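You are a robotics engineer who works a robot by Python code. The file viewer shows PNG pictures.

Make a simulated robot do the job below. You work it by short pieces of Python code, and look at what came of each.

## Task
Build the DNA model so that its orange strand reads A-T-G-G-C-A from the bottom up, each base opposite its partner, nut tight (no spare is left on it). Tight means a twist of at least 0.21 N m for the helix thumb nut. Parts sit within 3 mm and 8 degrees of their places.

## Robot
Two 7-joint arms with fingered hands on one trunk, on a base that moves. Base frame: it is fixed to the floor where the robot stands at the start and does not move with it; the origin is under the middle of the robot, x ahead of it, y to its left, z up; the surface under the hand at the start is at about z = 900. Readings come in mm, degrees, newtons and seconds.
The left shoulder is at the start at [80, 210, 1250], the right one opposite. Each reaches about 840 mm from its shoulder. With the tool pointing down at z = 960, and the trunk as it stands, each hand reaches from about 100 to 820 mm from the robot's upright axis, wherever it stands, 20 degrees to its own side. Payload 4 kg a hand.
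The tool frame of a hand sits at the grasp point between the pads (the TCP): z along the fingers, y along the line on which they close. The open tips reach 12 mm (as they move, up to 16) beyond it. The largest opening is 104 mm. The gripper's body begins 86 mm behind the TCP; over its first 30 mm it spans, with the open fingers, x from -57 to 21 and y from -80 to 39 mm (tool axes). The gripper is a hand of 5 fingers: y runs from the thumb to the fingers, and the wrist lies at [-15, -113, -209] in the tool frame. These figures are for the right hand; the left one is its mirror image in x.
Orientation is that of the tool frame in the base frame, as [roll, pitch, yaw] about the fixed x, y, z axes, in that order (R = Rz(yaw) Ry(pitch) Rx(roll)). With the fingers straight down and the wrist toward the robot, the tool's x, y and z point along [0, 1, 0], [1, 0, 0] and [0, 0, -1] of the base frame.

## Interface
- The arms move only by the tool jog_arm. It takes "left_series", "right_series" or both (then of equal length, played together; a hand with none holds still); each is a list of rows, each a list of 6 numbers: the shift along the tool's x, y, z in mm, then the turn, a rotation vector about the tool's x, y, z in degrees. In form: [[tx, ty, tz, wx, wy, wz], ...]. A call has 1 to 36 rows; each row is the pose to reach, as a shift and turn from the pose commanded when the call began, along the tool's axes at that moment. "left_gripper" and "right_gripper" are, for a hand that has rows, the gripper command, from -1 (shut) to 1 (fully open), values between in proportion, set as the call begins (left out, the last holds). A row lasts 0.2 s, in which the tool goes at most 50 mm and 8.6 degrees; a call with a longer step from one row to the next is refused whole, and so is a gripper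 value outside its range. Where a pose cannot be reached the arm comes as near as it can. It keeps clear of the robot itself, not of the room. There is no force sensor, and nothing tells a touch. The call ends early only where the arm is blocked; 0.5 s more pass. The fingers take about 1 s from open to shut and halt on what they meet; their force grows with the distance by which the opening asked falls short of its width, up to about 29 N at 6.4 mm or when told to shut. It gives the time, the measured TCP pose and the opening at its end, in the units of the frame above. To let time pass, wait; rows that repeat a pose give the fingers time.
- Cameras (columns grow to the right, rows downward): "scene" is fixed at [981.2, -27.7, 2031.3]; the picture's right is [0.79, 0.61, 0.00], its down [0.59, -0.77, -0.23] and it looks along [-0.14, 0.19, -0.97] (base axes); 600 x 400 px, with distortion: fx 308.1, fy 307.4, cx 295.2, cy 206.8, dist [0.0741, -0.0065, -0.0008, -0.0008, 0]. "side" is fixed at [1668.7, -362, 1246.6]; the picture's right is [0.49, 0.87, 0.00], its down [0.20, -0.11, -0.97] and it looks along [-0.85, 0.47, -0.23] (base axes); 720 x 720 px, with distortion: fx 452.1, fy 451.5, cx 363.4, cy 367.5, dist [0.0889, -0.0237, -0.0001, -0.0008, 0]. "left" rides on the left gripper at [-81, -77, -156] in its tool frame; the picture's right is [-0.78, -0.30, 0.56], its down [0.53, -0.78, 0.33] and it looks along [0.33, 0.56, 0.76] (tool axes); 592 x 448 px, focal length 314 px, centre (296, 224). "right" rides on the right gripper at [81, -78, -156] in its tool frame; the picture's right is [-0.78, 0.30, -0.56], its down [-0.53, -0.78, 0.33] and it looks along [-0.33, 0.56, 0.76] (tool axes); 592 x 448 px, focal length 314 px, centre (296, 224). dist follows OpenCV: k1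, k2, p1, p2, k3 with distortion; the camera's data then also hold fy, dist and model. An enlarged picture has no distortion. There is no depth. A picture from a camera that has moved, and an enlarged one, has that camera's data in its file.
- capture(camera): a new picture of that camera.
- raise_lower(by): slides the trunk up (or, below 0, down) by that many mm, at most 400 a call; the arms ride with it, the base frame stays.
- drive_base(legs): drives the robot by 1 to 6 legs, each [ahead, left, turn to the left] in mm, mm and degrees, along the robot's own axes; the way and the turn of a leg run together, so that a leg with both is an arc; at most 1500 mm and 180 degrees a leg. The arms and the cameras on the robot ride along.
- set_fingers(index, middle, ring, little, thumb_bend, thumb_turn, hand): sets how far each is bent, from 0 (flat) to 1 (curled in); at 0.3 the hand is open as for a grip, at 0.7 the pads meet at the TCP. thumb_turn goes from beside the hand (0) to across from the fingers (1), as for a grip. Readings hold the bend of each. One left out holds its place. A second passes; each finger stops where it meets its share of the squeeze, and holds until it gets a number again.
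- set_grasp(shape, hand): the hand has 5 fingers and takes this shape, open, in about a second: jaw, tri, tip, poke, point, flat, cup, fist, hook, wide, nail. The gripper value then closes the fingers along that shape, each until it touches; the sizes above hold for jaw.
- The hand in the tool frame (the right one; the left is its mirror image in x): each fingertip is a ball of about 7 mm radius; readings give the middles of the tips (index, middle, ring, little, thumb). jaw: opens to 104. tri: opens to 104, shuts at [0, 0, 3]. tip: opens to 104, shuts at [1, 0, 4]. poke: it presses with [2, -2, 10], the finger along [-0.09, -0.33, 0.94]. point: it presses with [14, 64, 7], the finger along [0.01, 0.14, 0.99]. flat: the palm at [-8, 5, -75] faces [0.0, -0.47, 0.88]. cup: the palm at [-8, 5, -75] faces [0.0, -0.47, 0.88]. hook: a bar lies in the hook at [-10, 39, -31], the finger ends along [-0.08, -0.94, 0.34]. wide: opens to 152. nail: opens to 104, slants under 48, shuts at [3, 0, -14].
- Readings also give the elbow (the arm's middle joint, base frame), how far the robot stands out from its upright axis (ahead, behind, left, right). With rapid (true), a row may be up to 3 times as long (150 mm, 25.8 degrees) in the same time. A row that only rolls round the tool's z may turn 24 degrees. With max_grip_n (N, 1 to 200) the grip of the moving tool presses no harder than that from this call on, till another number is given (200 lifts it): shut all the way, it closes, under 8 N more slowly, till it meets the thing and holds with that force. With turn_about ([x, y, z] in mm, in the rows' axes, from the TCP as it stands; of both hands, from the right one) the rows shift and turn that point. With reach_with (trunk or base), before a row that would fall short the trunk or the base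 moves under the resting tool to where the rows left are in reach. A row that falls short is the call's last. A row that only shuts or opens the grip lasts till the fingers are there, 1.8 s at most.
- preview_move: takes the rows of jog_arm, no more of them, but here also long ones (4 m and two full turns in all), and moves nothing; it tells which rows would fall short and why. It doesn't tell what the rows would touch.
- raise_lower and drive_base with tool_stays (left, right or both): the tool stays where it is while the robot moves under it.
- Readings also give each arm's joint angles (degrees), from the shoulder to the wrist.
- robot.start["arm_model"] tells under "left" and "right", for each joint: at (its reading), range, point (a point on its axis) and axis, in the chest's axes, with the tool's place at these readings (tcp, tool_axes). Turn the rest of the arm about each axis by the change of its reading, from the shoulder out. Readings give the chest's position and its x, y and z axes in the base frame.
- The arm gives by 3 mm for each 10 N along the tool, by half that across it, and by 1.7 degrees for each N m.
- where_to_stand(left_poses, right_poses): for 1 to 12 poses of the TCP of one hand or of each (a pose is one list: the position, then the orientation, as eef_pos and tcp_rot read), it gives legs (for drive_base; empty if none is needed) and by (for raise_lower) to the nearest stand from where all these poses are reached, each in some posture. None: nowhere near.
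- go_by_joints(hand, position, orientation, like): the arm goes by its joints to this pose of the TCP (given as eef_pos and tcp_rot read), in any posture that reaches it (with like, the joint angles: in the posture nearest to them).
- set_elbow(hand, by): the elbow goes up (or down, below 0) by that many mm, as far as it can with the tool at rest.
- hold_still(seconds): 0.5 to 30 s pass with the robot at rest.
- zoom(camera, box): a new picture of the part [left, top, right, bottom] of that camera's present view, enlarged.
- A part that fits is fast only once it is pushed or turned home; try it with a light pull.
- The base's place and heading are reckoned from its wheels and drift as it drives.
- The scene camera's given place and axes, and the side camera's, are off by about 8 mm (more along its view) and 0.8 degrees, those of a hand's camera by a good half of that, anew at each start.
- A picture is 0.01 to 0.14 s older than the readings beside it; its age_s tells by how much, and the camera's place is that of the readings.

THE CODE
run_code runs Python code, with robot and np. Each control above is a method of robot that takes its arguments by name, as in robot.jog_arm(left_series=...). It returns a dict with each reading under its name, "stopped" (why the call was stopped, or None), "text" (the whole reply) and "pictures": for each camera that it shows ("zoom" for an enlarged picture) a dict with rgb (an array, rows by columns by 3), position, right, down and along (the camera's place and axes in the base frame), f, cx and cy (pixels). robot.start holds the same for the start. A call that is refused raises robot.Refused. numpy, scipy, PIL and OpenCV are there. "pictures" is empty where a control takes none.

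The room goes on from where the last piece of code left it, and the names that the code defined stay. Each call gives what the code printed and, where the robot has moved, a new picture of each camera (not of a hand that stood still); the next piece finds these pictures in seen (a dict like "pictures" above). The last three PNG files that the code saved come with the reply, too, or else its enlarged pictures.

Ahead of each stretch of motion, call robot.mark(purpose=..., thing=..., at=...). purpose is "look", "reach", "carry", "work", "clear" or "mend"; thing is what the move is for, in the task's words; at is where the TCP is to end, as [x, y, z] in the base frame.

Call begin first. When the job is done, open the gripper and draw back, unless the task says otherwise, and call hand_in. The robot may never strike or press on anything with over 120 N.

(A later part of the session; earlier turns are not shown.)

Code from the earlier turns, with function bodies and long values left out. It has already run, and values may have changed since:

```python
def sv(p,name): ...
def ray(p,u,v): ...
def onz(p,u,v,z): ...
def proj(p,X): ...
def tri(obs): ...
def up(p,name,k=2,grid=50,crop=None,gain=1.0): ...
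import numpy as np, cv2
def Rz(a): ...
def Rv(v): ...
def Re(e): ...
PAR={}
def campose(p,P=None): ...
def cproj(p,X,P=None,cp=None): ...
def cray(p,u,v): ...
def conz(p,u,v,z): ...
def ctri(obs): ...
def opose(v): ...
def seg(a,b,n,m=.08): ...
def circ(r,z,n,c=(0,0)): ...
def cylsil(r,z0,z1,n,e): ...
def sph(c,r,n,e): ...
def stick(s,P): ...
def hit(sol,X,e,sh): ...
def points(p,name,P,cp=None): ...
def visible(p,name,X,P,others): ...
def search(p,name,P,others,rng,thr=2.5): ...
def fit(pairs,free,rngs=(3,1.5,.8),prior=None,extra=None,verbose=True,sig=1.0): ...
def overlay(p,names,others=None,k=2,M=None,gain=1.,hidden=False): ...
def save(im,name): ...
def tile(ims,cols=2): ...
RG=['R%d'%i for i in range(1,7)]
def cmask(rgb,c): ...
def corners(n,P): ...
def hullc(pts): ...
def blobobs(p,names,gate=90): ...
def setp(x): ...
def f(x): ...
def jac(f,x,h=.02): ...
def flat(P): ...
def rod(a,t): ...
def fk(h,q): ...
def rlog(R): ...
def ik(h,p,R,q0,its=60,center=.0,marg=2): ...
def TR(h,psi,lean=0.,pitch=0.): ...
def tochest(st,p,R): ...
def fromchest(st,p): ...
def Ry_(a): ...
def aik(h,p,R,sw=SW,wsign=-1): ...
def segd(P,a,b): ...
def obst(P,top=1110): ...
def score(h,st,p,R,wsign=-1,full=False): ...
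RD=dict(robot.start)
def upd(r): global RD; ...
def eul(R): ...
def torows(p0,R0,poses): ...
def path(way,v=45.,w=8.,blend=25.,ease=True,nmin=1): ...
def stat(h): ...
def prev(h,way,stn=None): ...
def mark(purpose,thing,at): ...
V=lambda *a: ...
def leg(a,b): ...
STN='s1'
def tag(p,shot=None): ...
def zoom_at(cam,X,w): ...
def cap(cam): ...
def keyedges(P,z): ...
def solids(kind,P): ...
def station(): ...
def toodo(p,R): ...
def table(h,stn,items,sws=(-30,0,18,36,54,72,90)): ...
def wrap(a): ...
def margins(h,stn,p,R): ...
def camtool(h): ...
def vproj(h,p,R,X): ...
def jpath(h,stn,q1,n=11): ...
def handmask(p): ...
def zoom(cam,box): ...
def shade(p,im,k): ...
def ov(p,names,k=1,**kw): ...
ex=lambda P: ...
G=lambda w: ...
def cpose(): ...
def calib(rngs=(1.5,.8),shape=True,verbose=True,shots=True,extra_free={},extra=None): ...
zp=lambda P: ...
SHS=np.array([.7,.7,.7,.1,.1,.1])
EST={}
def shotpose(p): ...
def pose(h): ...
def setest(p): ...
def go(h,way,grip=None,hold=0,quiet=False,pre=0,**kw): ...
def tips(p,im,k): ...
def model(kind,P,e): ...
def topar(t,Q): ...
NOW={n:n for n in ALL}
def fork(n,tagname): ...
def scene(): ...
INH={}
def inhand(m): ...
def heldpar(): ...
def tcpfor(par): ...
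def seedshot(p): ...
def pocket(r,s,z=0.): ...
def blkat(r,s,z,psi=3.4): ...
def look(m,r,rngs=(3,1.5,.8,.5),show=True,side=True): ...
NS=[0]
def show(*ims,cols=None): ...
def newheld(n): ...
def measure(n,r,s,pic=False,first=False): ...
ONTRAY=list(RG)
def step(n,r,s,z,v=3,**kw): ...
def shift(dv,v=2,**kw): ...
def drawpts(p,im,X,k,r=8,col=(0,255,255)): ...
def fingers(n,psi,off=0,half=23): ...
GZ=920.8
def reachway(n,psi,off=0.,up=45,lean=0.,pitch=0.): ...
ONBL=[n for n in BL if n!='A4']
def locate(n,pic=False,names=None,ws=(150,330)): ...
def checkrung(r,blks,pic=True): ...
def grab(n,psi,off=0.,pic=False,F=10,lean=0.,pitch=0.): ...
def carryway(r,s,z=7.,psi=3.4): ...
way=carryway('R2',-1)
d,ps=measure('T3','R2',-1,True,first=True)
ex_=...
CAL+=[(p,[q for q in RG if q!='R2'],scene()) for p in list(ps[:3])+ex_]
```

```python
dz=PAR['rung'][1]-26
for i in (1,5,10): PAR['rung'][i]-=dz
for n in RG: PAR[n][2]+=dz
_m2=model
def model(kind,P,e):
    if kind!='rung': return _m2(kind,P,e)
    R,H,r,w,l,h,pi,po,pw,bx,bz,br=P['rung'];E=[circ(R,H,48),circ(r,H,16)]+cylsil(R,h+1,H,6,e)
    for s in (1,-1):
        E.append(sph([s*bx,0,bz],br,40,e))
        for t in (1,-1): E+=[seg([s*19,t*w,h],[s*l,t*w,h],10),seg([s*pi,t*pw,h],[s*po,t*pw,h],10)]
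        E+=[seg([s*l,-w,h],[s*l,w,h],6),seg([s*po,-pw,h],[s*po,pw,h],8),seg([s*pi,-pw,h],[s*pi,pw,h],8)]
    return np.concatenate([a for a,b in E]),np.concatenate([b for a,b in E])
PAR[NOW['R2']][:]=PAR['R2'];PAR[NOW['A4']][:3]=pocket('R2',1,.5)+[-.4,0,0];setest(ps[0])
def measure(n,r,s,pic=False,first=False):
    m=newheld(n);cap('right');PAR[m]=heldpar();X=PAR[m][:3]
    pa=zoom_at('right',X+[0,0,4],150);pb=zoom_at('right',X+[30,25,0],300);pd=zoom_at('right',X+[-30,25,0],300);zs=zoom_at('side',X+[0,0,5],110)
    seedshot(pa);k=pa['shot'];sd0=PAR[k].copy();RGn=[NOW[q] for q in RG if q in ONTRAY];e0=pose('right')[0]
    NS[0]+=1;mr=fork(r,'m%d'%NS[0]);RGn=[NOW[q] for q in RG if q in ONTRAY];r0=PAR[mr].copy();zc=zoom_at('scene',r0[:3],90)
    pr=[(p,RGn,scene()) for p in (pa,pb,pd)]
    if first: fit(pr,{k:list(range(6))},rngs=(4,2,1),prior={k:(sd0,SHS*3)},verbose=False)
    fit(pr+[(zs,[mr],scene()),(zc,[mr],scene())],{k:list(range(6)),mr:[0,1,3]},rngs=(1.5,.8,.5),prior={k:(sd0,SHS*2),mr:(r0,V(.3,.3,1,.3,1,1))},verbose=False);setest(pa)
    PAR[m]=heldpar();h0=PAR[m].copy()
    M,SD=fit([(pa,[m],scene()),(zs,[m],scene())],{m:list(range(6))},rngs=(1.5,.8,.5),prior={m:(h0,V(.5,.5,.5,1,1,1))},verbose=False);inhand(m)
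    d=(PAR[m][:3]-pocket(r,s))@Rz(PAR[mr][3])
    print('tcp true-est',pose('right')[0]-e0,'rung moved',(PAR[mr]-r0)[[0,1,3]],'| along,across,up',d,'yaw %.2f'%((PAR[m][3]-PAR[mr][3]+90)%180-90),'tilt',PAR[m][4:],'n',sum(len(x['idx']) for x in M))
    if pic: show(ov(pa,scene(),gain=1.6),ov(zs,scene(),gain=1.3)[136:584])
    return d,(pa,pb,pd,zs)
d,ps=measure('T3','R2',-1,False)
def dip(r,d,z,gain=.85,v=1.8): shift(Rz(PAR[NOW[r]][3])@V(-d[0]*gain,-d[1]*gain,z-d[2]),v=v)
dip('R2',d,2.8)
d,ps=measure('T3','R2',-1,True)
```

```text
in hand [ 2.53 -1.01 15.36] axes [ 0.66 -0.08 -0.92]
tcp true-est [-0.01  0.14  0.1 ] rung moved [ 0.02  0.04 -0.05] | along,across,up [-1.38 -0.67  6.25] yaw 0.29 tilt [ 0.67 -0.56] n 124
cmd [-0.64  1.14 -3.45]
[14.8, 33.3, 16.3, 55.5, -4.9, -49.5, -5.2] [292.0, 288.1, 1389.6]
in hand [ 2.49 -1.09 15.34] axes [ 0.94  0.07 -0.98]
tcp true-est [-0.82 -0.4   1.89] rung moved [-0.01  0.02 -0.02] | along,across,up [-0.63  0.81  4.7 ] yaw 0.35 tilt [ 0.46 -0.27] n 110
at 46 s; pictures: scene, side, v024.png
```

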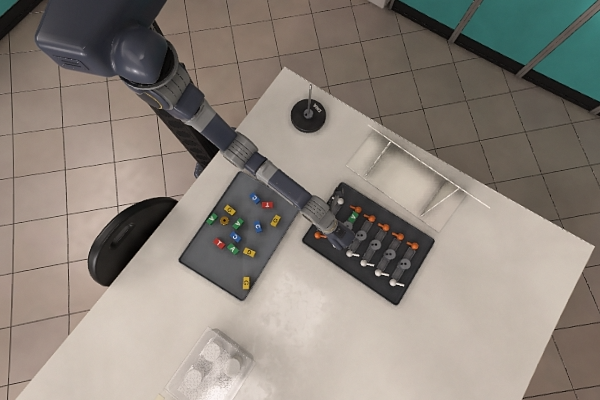

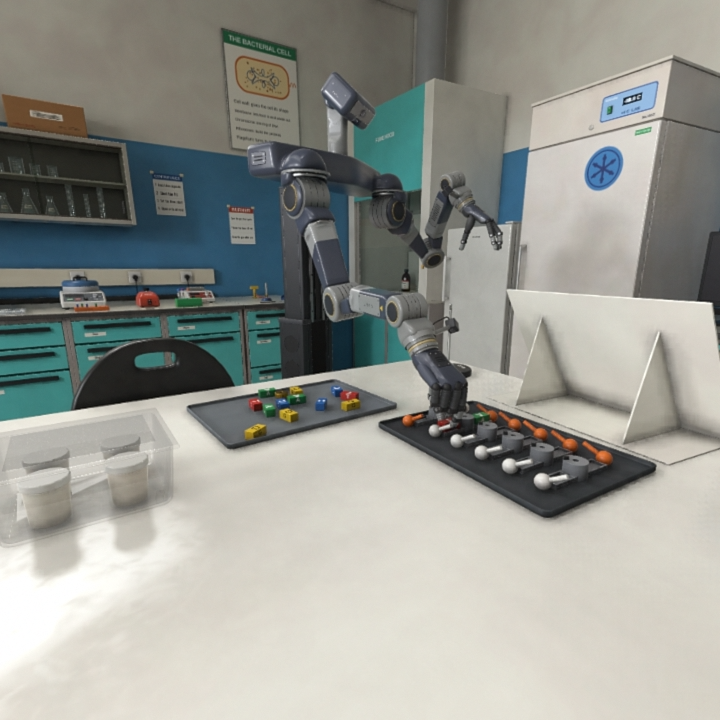

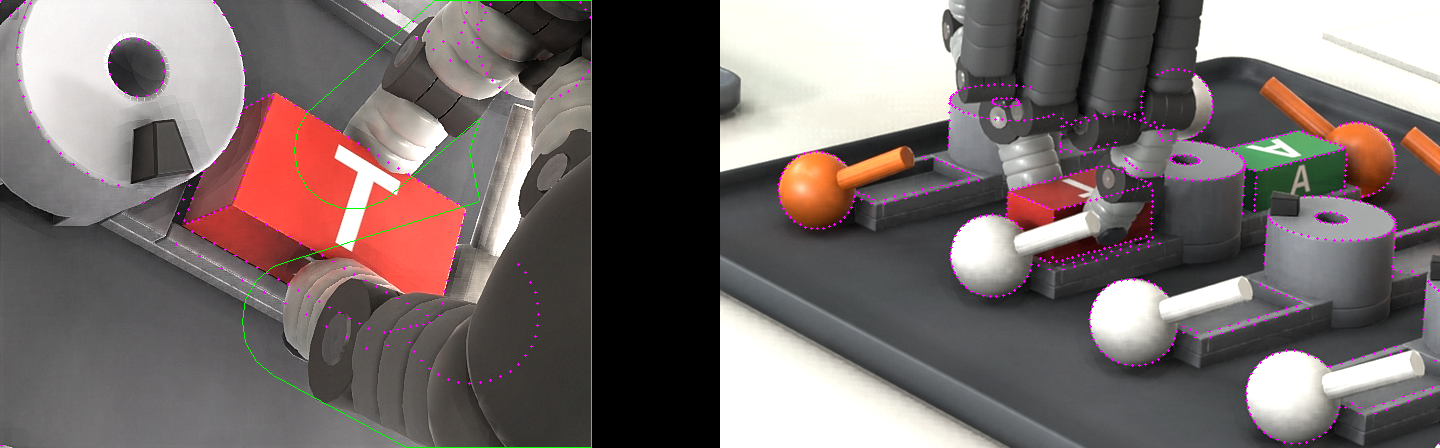

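```python
ERR=[]
def rowsw(dvs,**kw):
    """small world-frame shifts, one per row"""
    p0,R0=pose('right');rows=torows(p0,R0,[(p0+np.array(d),R0) for d in dvs]);r=upd(robot.jog_arm(right_series=rows,**kw))
    EST.update(p=p0+dvs[-1],R=R0,t=RD['t']);print('cmd',np.array(dvs[-1]),RD['right_joint angles'])
def dip(r,d,z,gain=.85,lift=0.):
    l=Rz(PAR[NOW[r]][3])@V(-d[0]*gain,-d[1]*gain,0);dz=z-d[2]
    rowsw([l+[0,0,lift],l+[0,0,lift+(dz-lift)*.4],l+[0,0,dz]])
dip('R2',d,2.8,gain=.8,lift=.5)
d,ps=measure('T3','R2',-1,True)
```

```text
cmd [ 0.62  0.54 -1.9 ] [14.7, 33.7, 16.2, 54.6, -5.2, -49.0, -5.0]
in hand [ 2.33 -0.84 15.65] axes [ 1.29  0.29 -0.91]
tcp true-est [1.06 0.98 0.01] rung moved [0.32 0.05 0.38] | along,across,up [ 0.6  -0.61  2.51] yaw -0.09 tilt [0.24 0.09] n 85
at 47 s; pictures: scene, side, v027.png
```

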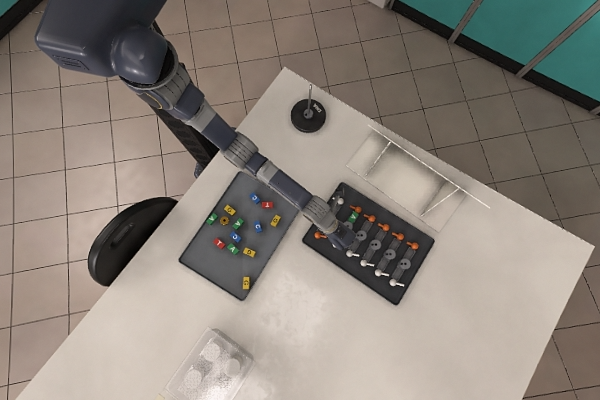

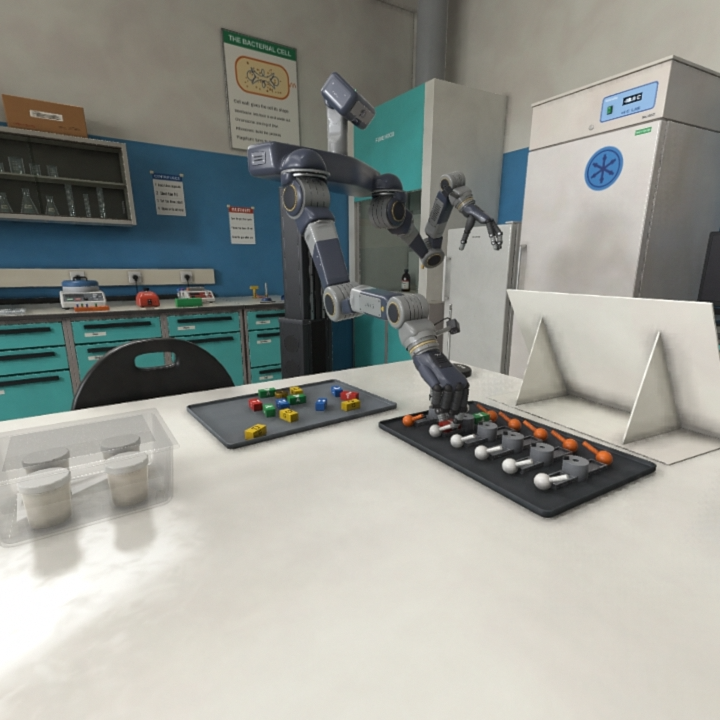

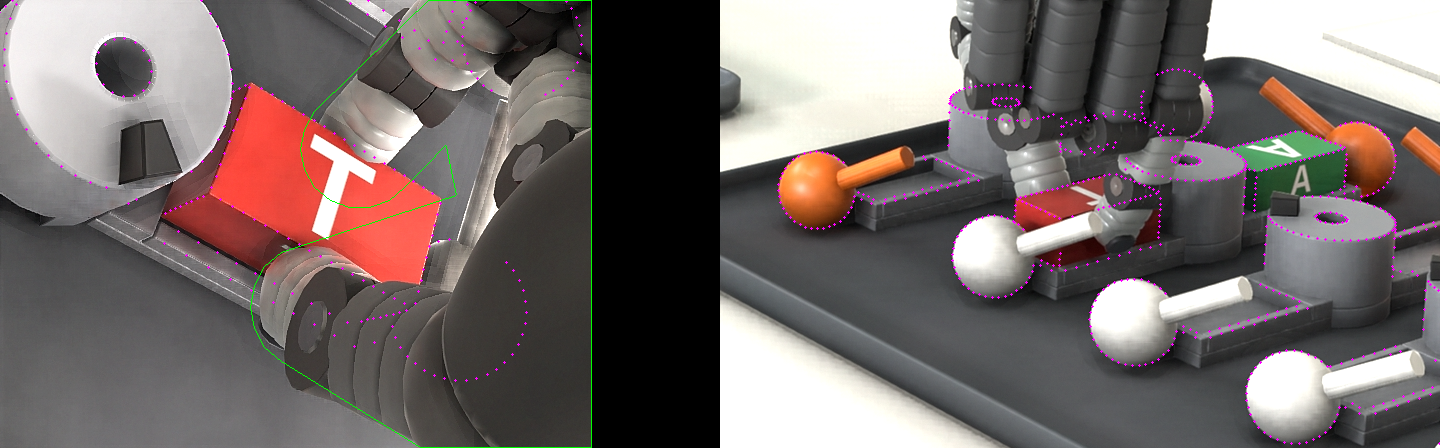

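```python
l=Rz(93.4)@V(-.2,.2,0);rowsw([l*.5+[0,0,-1.1],l+[0,0,-2.3]])
def hubpose(r,psi,lean,dz=0.,gh=18.):
    R=TR('right',psi,lean);c=PAR[NOW[r]][:3]+[0,0,gh+dz];return c-R@V(0,0,3.5),R
p0,R0=pose('right');ph,Rh=hubpose('R2',-30,25,22)
mark('reach','the first rung, by its hub',hubpose('R2',-30,25)[0])
go('right',[(p0+[0,0,26],R0,14),(ph+[0,0,6],Rh,30),(ph,Rh,10)],grip=G(46),pre=2)
def locrung(r,blks,pic=True):
    cap('right');NS[0]+=1;m=fork(r,'c%d'%NS[0]);X=PAR[m][:3]+[0,0,15];ms=[]
    for n,s in blks:
        b=fork(n,'c%d'%NS[0]);PAR[b]=np.array([*pocket(r,s,.5),PAR[m][3],0,0]);ms.append(b)
    ps=[zoom_at('right',X,170),zoom_at('right',X+[0,30,0],360),zoom('right',[0,0,592,448])];zs=zoom_at('side',X+[0,0,25],120);zc=zoom_at('scene',X,90)
    seedshot(ps[0]);k=ps[0]['shot'];sd0=PAR[k].copy();e0=pose('right')[0];r0=PAR[m].copy();RGn=[NOW[q] for q in ONTRAY]
    pr=[(p,RGn,scene()) for p in ps];fit(pr,{k:list(range(6))},rngs=(4,2,1),prior={k:(sd0,SHS*3)},verbose=False)
    fit([(p,RGn+ms,scene()) for p in ps]+[(p,[m]+ms,scene()) for p in (zs,zc)],{k:list(range(6)),m:[0,1,3],**{b:list(range(6)) for b in ms}},rngs=(1.5,.8,.5),prior={k:(sd0,SHS*3),m:(r0,V(.5,.5,1,.5,1,1)),**{b:(PAR[b].copy(),V(1,1,1,2,2,2)) for b in ms}},verbose=False);setest(ps[0])
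    print('tcp true-est',pose('right')[0]-e0,'rung moved',(PAR[m]-r0)[[0,1,3]])
    for (n,s),b in zip(blks,ms): print(' ',n,'in pocket',(PAR[b][:3]-pocket(r,s))@Rz(PAR[m][3]),'yaw %.1f'%(PAR[b][3]-PAR[m][3]),PAR[b][4:])
    if pic: show(ov(ps[1],[m]+ms,others=scene(),gain=1.6),ov(zs,[m]+ms,others=scene(),gain=1.3)[136:584])
    return ps
ps=locrung('R2',[('A4',1),('T3',-1)])
p,R=pose('right');zs=zoom_at('side',p+[0,0,70],130);im=overlay(zs,[],k=2,gain=1.5)
c=p+R@V(0,0,3.5);drawpts(zs,im,[c+[0,0,h] for h in range(0,175,10)],2,r=4);show(im[150:1250,200:1300])
```

```text
cmd [-0.19 -0.21 -2.3 ] [14.9, 33.8, 16.2, 53.9, -5.1, -48.4, -5.1]
right t 51.9 tcp [1019.    228.79  948.22] psi -30.0 w 46.3 q [  2  28  28  64 -14 -45  39] elb [ 564  196 1115] chest [291.7, 288.1, 1389.4]
   rows 12 reading-target [ 0.81 -1.18 -0.72] [-0.05 -0.29  0.06]
tcp true-est [ 0.35 -1.19 -0.28] rung moved [0.63 0.01 0.49]
  A4 in pocket [-0.23  0.49  0.57] yaw 0.0 [-0.03  0.05]
  T3 in pocket [0.56 0.02 0.57] yaw -0.6 [0.4  0.48]
at 52 s; pictures: scene, right, side, v029.png, v030.png
```

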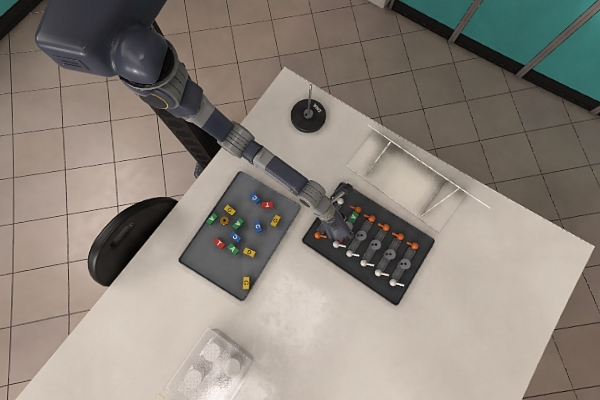

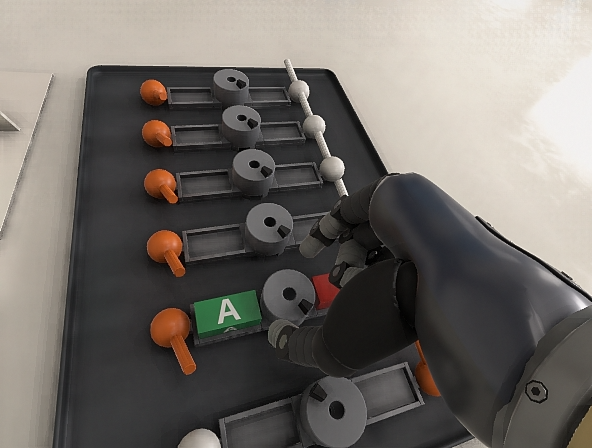

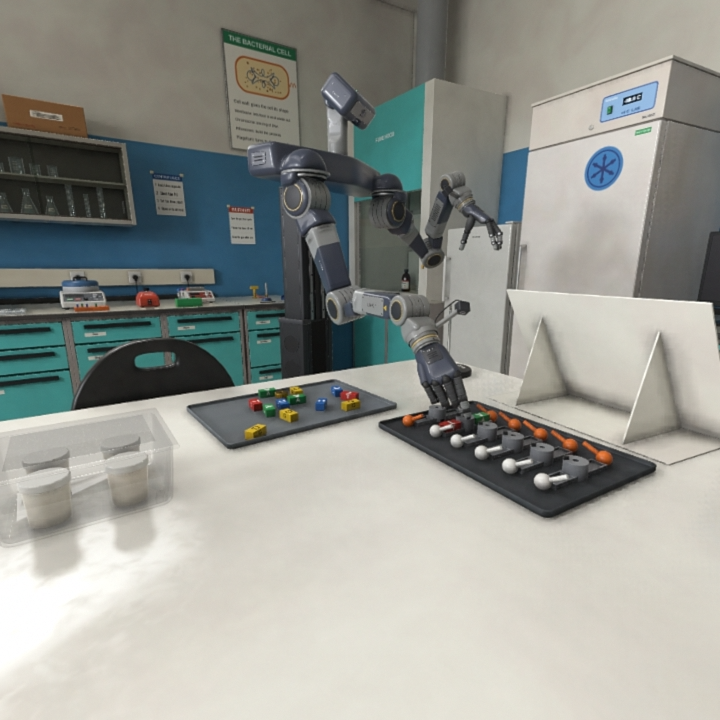

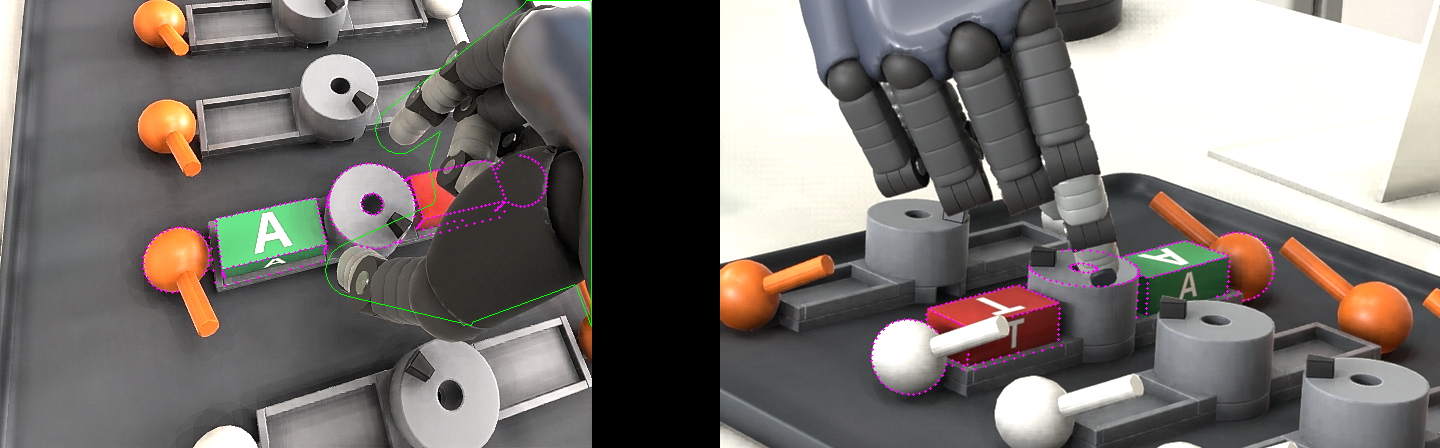

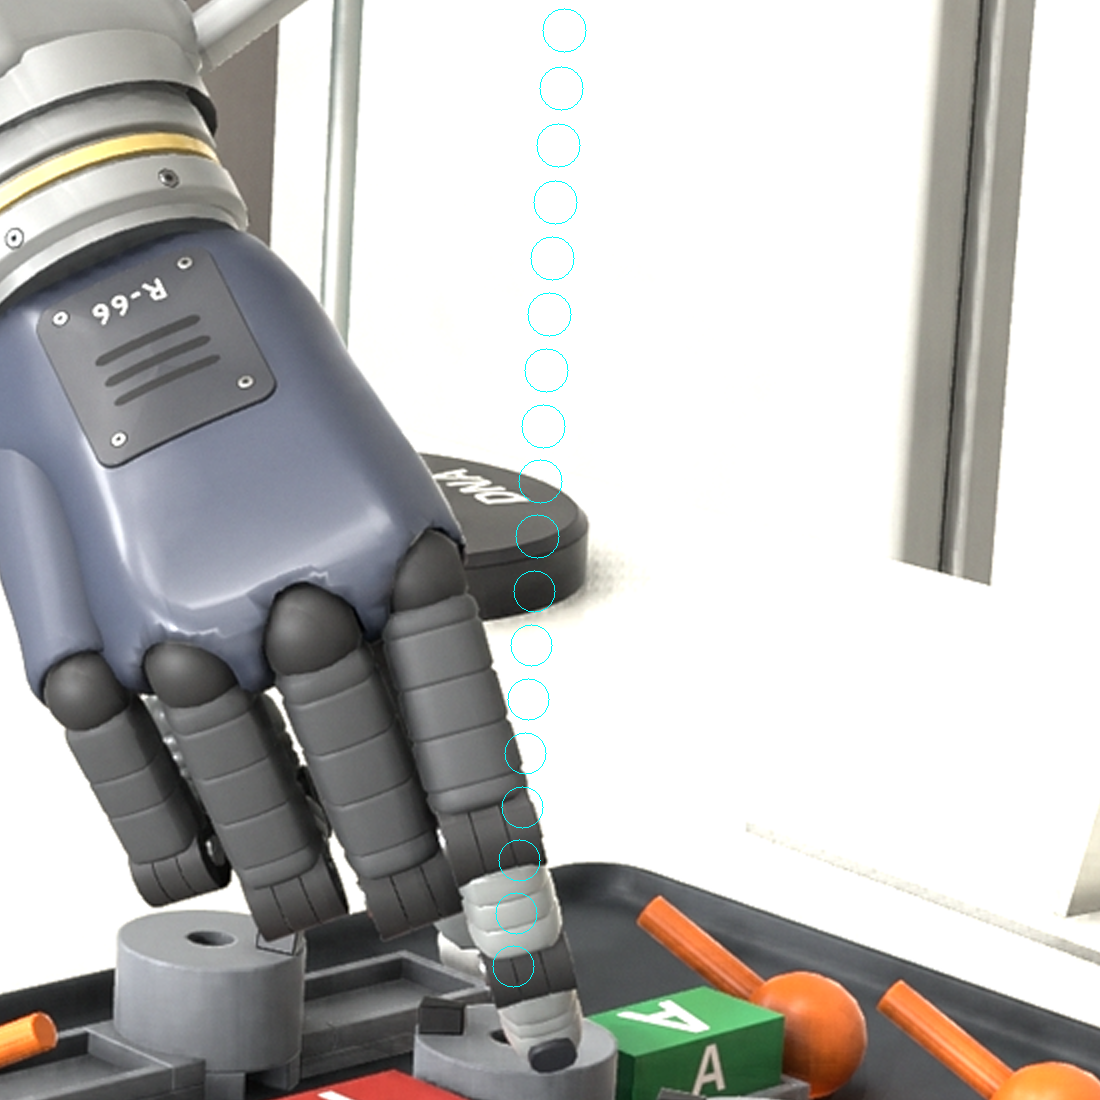

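```python
ph,Rh=hubpose('R2',-30,25,0)
go('right',[(ph,Rh)],v=9,quiet=True)
go('right',[],grip=-1,pre=1,max_grip_n=10);print(RD['right_fingertips'])
LOAD={'R2':[('A4',1),('T3',-1)]}
def rideblocks(r):
    t,Q=opose(PAR[NOW[r]]);ms=[]
    for n,s in LOAD.get(r,[]):
        NS[0]+=1;b=fork(n,'r%d'%NS[0]);PAR[b]=topar(pocket(r,s,.55),Q);ms.append(b)
    return ms
def inhandr(m):
    p,R=pose('right');t,Q=opose(PAR[m]);INH['t']=R.T@(t-p);INH['Q']=R.T@Q
    print('in hand: hub axis passes tool point',INH['t']+INH['Q'][:,2]*18,'axis',INH['Q'][:,2])
def gripped(r,pic=True):
    cap('right');NS[0]+=1;m=fork(r,'g%d'%NS[0]);ms=rideblocks(r);X=PAR[m][:3]+[0,0,15];r0=PAR[m].copy()
    ps=[zoom_at('right',X,170),zoom_at('right',X+[0,30,0],360),zoom('right',[0,0,592,448])];zs=zoom_at('side',X,120);zc=zoom_at('scene',X,90)
    seedshot(ps[0]);k=ps[0]['shot'];sd0=PAR[k].copy();e0=pose('right')[0];oth=[NOW[q] for q in ONTRAY if q!=r]
    M,SD=fit([(p,oth+[m],scene()) for p in ps]+[(p,[m],scene()) for p in (zs,zc)],{k:list(range(6)),m:list(range(6))},rngs=(3,1.5,.8,.5),prior={k:(sd0,SHS*2),m:(r0,V(2,2,1,3,2,2))},verbose=False);setest(ps[0])
    print('tcp true-est',pose('right')[0]-e0,'rung moved',PAR[m]-r0,SD[m]);inhandr(m);ms=rideblocks(r)
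    if pic: show(ov(ps[1],[m]+ms,others=scene(),gain=1.6),ov(zs,[m]+ms,others=scene(),gain=1.3)[136:584])
gripped('R2')
```

```text
right t 55.2 tcp [1019.63  228.81  926.22] psi -30.0 w 27.4 q [  2  28  28  59 -14 -41  40] elb [ 566  196 1117] chest [292.0, 288.1, 1389.4]
   rows 1 reading-target [ 2.28 -0.9   0.38] [0.26 0.06 0.17]
[[0.1, 20.0, 3.3], [-8.6, -3.1, -57.8], [-24.6, -6.0, -65.5], [-35.9, -4.9, -69.7], [-0.5, -23.5, 2.4]]
tcp true-est [ 1.6  -0.26 -0.83] rung moved [ 0.83 -0.64  0.11  0.5   0.03  0.02] [0.11, 0.06, 0.07, 0.06, 0.07, 0.32]
in hand: hub axis passes tool point [-0.26 -0.46  2.34] axis [ 0.42 -0.   -0.91]
at 55 s; pictures: scene, right, side, v036.png
```

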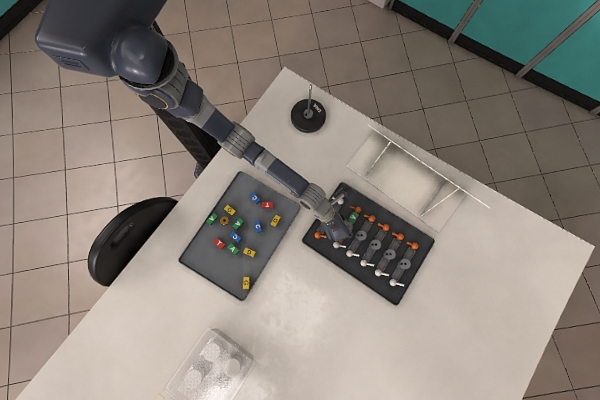

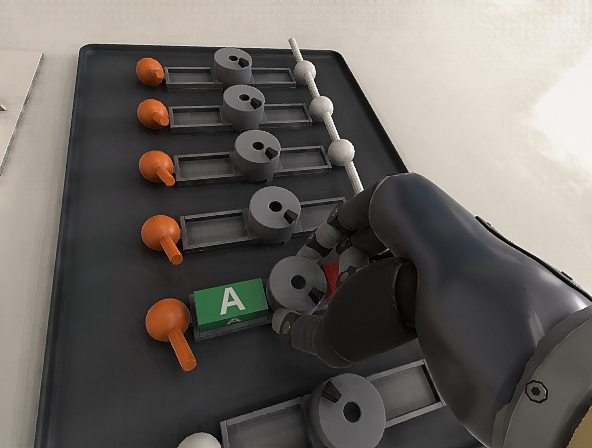

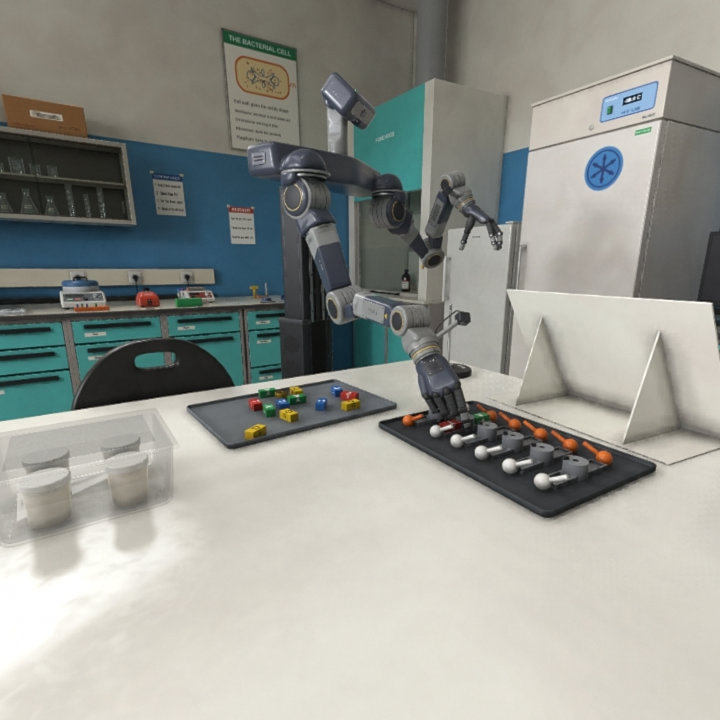

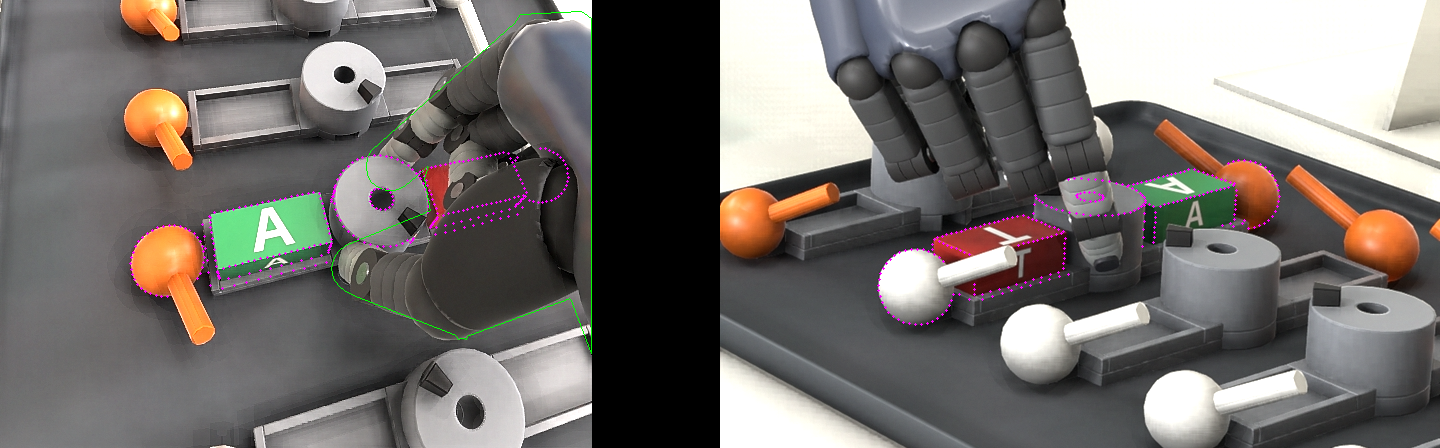

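```python
def rodtop(): return PAR[NOW['ST']][:3]+[0,0,PAR['stand'][5]]
def rungway(r,phi,zb=7.,via=V(790,310,1105)):
    p0,R0=pose('right');y0=PAR[NOW[r]][3];dl=(phi-y0)%360;dl=dl-360 if dl>300 else dl
    pl=tcpfor(np.array([*(PAR[NOW[r]][:2]),960,y0,0,0]))
    pv=tcpfor(np.array([*via,y0+dl*.55,0,0]));p1=tcpfor(np.array([*(rodtop()+[25,-35,24]),y0+dl*.95,0,0]));p2=tcpfor(np.array([*(rodtop()+[0,0,zb]),phi,0,0]))
    return [(*pl,22),(*pv,42),(*p1,40),(*p2,18)]
PHI1=PAR['ST'][3]+36;way=rungway('R2',PHI1)
low=tcpfor(np.array([*(PAR['ST'][:3]+[0,0,30.5]),PHI1,0,0]))
print(PHI1,[w[0] for w in way],low[0]);print(prev('right',[w[:2] for w in way]+[low]))
mark('carry','the first rung (A-T) onto the rod',low[0])
go('right',[way[0]])
def heldrung(r,rngs=(4,2,1,.5),pic=True,statics=None,pw=1.):
    """fit the held rung with the hand, side and scene cameras; the shot is tied to the static parts it sees"""
    cap('right');NS[0]+=1;m=fork(r,'h%d'%NS[0]);PAR[m]=heldpar();ms=rideblocks(r);X=PAR[m][:3]+[0,0,15];r0=PAR[m].copy()
    ps=[zoom_at('right',X,170),zoom_at('right',X+pose('right')[1]@V(35,0,15),330),zoom('right',[0,0,592,448])];zs=zoom_at('side',X,120);zc=zoom_at('scene',X,100)
    seedshot(ps[0]);k=ps[0]['shot'];sd0=PAR[k].copy();e0=pose('right')[0];statics=statics if statics is not None else [NOW[q] for q in ONTRAY if q!=r]
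    M,SD=fit([(p,statics+[m],scene()) for p in ps]+[(p,[m],scene()) for p in (zs,zc)],{k:list(range(6)),m:list(range(6))},rngs=rngs,prior={k:(sd0,SHS*3),m:(r0,V(3,3,3,3,3,3))},verbose=False);setest(ps[0])
    print('tcp true-est',pose('right')[0]-e0,'rung',PAR[m],'vs expected',PAR[m]-r0,SD[m]);inhandr(m);ms=rideblocks(r)
    if pic: show(ov(ps[1],[m]+ms+statics,others=scene(),gain=1.5),ov(zs,[m]+ms+statics,others=scene(),gain=1.2)[136:584],ov(zc,[m]+ms+statics,others=scene(),gain=1.2)[:,100:500])
    return ps+[zs,zc]
ps=heldrung('R2')
```

```text
169.60000000000002 [array([1021.22,  228.56,  980.23]), array([ 790.6 ,  309.35, 1125.23]), array([ 662.84,  467.04, 1152.47]), array([ 637.85,  502.1 , 1135.47])] [637.85 502.1  951.  ]
every row is in reach
right fingertips at the last pose, as now bent (base frame): [[647.0, 521.0, 949.0], [655.0, 480.0, 1002.0], [666.0, 466.0, 1001.0], [676.0, 458.0, 1001.0], [616.0, 489.0, 950.0]]
right t 56.3 tcp [1021.22  228.56  980.23] psi -29.9 w 27.5 q [  1  29  28  69 -13 -52  39] elb [ 569  202 1118] chest [292.0, 288.1, 1389.4]
   rows 3 reading-target [-0.51 -0.15  1.37] [ 0.13 -0.04  0.08]
tcp true-est [-1.41  0.84  1.37] rung [1019.94  230.36  961.41   94.58    0.04   -0.5 ] vs expected [-1.25  0.91  1.41 -0.09  0.04 -0.5 ] [0.12, 0.08, 0.08, 0.07, 0.08, 0.36]
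in hand: hub axis passes tool point [-0.19 -0.49  2.32] axis [ 0.42 -0.01 -0.91]
at 56 s; pictures: scene, right, side
```

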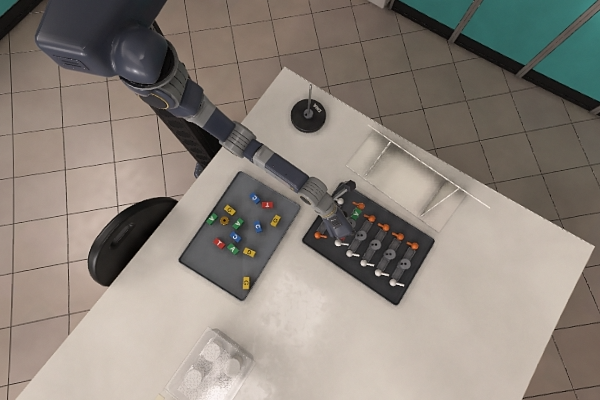

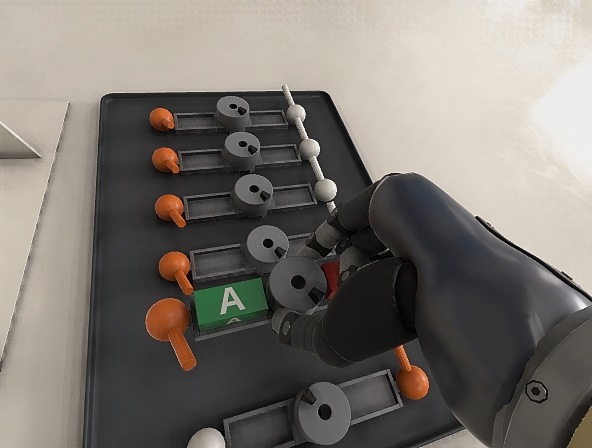

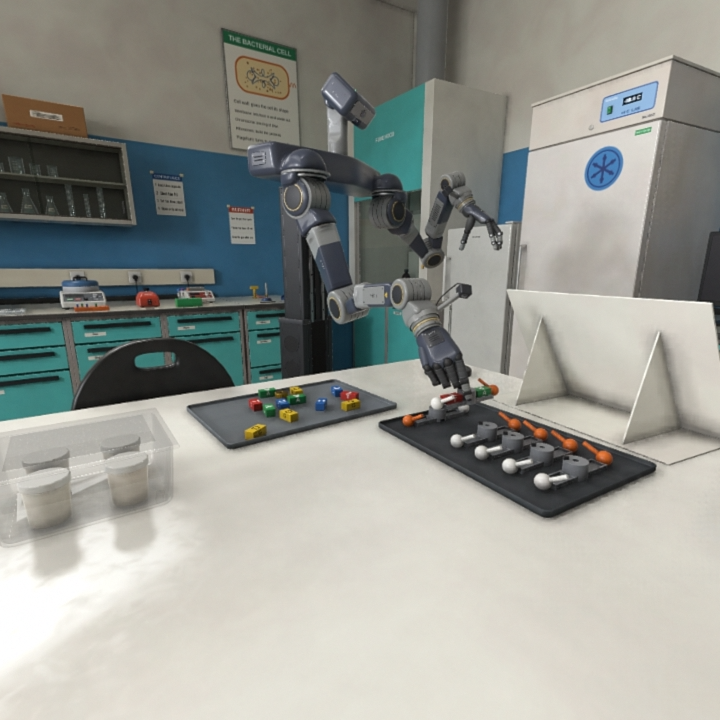

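```python
def show(*ims):
    NS[0]+=1;h=max(i.shape[0] for i in ims);o=np.concatenate([np.pad(i,((0,h-i.shape[0]),(0,0),(0,0))) for i in ims],1)
    if o.shape[1]>1800: o=cv2.resize(o,None,fx=1800/o.shape[1],fy=1800/o.shape[1],interpolation=cv2.INTER_AREA)
    save(o,'v%03d.png'%NS[0])
ONTRAY.remove('R2')
way=rungway('R2',PHI1)[1:]
go('right',way,w=7)
cap('right');PAR[fork('R2','t0')]=heldpar();ms=rideblocks('R2');X=PAR[NOW['R2']][:3]+[0,0,8]
pa=zoom('right',[0,0,592,448]);pb=zoom_at('right',X,200);seedshot(pa);zs=zoom_at('side',X,80);zc=zoom_at('scene',X,90)
nm=[NOW['R2'],'ST']+ms
show(ov(pa,nm,gain=1.4),ov(pb,nm,gain=1.4));show(ov(zs,nm),ov(zc,nm))
```

```text
right t 60.1 tcp [ 637.92  502.1  1135.43] psi 45.2 w 27.4 q [-26  18   2 116  15 -94  22] elb [ 502  197 1100] chest [291.8, 288.1, 1389.5]
   rows 17 reading-target [0.32 1.14 2.07] [-0.35  0.28 -0.05]
at 60 s; pictures: scene, right, side, v045.png, v046.png
```

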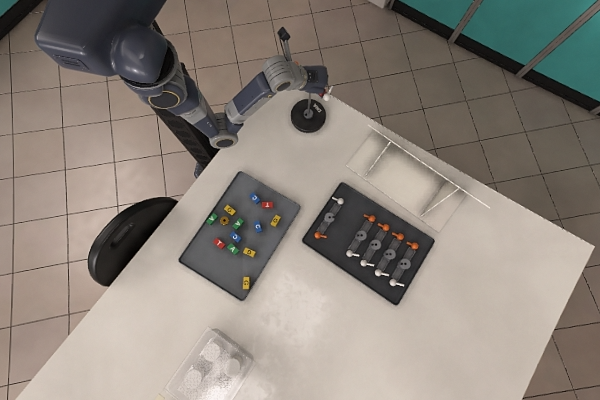

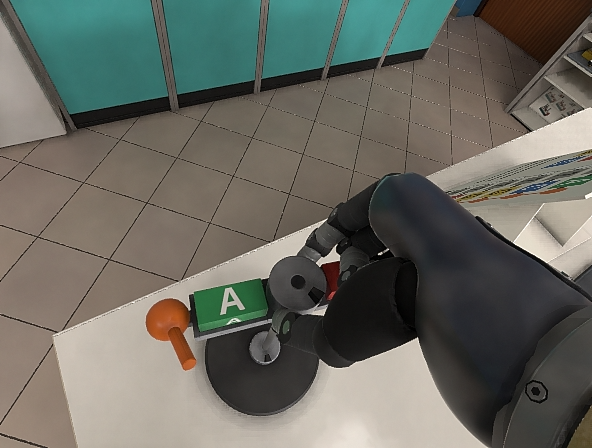

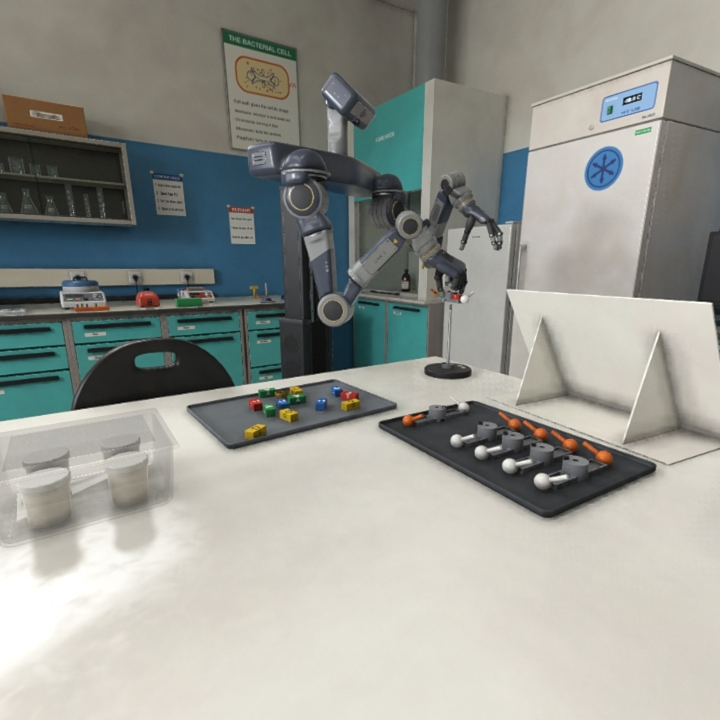

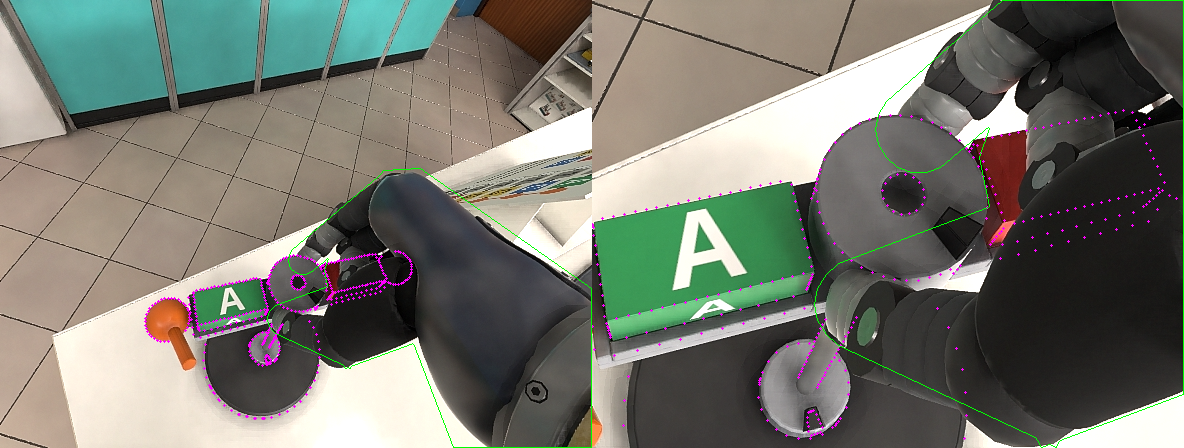

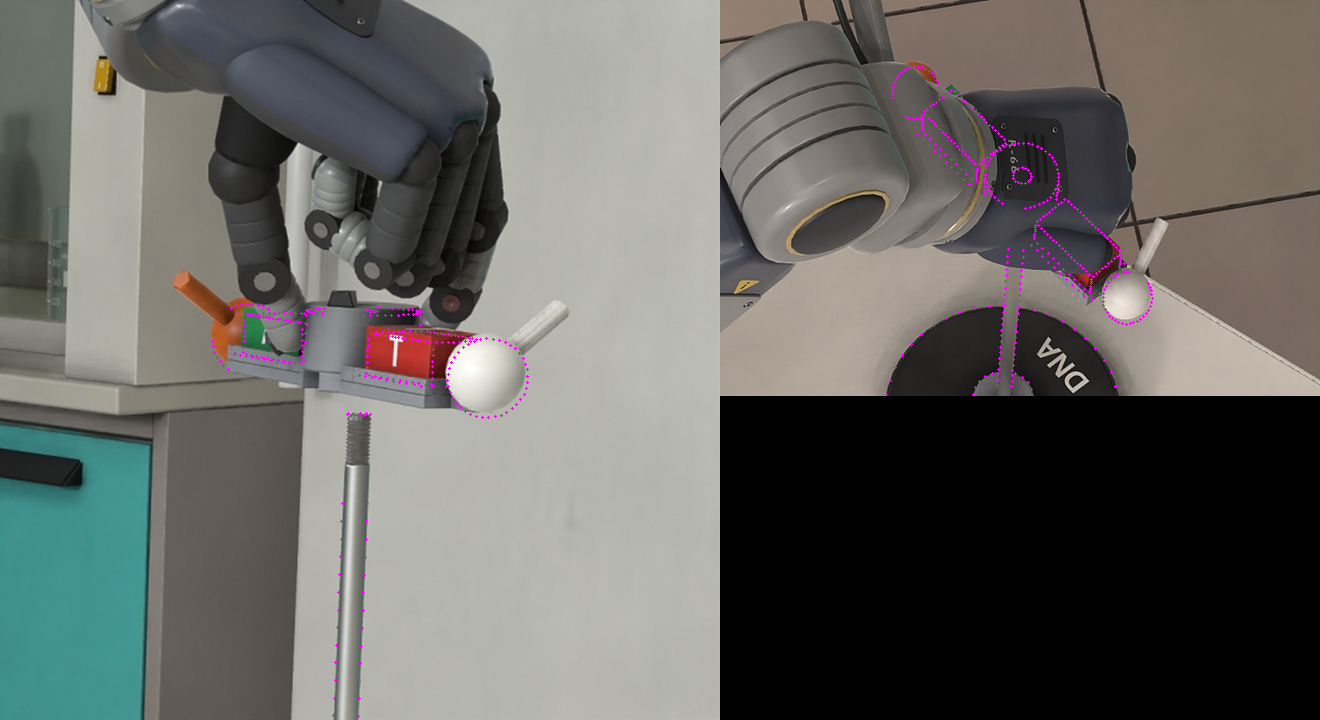

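```python
def handocc():
    t,R=pose('right');F=np.array(RD['right_fingertips']);yi,yt=F[0][1],F[4][1]
    L=[((-15,-113,-209),58),((-15,-75,-160),46),((-15,-45,-120),42),((-15,-10,-92),40),((-15,20,-72),31),((-42,18,-70),23),((5,28,-68),16),((-40,-20,-100),27),((0,-45,-75),24),((0,yt-20,-50),16),((0,yt-17,-32),12),((0,yt-12,-14),12),((0,yt,2),9),((0,yi,3),9),((0,yi+10,-7),11),((1,yi+15,-18),10),((2,yi+20,-30),12),((5,yi+15,-48),12),((81,-78,-160),28)]
    for x in (-11,-28,-45): L+=[((x,36,-48),12),((x,36,-30),12),((x,15,-36),12),((x+3,0,-52),11)]
    E=Rz(PAR[STN][2])@np.array(RD['right_elbow'])+[*PAR[STN][:2],0];W=t+R@V(-15,-113,-209)
    return [(t+R@np.array(c,float),r) for c,r in L]+[(W+(E-W)*s,52) for s in np.linspace(.15,1,7)]
def zfix(cam,X,w):
    p=zoom_at(cam,X,w);p['occ']=handocc();return p
TOWER=[]
def atrod(r,rngs=(3,1.5,.8,.5),pic=True,fitstand=True):
    cap('right');NS[0]+=1;m=fork(r,'h%d'%NS[0]);PAR[m]=heldpar();ms=rideblocks(r);X=PAR[m][:3]+[0,0,12];r0=PAR[m].copy();ST=NOW['ST'];SB=PAR[ST][:3]
    R=pose('right')[1];tw=[NOW[q] for q in TOWER]
    ps=[zoom_at('right',X,130),zoom_at('right',X+R@V(55,0,25),190),zoom_at('right',SB+[0,0,30+26*len(TOWER)],230 if X[2]>1050 else 340)]
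    fx=[zfix('side',X,90),zfix('side',SB+[0,0,100],110),zfix('scene',X,80),zfix('scene',SB+[0,0,30],80)]
    seedshot(ps[0]);k=ps[0]['shot'];sd0=PAR[k].copy();e0=pose('right')[0];s0=PAR[ST].copy();oc=[ST,m]+ms+tw+[NOW[n] for q in TOWER for n,_ in LOAD[q]]
    if fitstand:
        NS[0]+=1;ST=fork('ST','c%d'%NS[0]);oc[0]=ST
        fit([(p,[ST],oc) for p in fx],{ST:[0,1,4,5]},rngs=(2,1,.6),prior={ST:(s0,V(1,1,1,1,.3,.3))},verbose=False);print('stand moved',PAR[ST]-s0)
        if np.abs((PAR[ST]-s0)[:2]).max()<.35 and np.abs(PAR[ST][4:]).max()<.15: PAR[ST][:]=s0
    M,SD=fit([(p,[ST,m]+tw,oc) for p in ps]+[(p,[m],oc) for p in fx],{k:list(range(6)),m:list(range(6))},rngs=rngs,prior={k:(sd0,SHS*V(3,3,3,1.5,1.5,1.5)),m:(r0,V(3,3,3,2,2,2))},verbose=False);setest(ps[0])
    d=PAR[m][:3]-PAR[ST][:3]
    print('tcp true-est',pose('right')[0]-e0,'| bore off rod',d[:2],'bottom over table %.2f (tip %.1f)'%(d[2],PAR['stand'][5]),'yaw %.2f'%(PAR[m][3]%360),'tilt',PAR[m][4:],'sd',SD[m]);inhandr(m);ms=rideblocks(r);nm=[ST,m]+ms+tw
    if pic: show(ov(ps[0],nm,others=oc,gain=1.4),ov(ps[2],nm,others=oc,gain=1.4),ov(fx[0],nm,others=oc,gain=1.2)[136:584,60:660])
    return d,ps+fx
d,ps=atrod('R2')
zk=zoom_at('right',PAR['ST'][:3]+[0,0,32],70);show(ov(zk,['ST'],k=2,gain=1.4))
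```

```text
stand moved [-0.02 -0.26  0.    0.   -0.2  -0.12]
tcp true-est [-1.7   0.03  2.86] | bore off rod [-1.64  0.29] bottom over table 217.26 (tip 208.0) yaw 169.62 tilt [-0.93  0.39] sd [0.16, 0.16, 0.11, 0.1, 0.38, 0.1]
in hand: hub axis passes tool point [-0.34 -0.14  2.88] axis [ 0.42  0.   -0.91]
at 60 s; pictures: v053.png, v054.png
```

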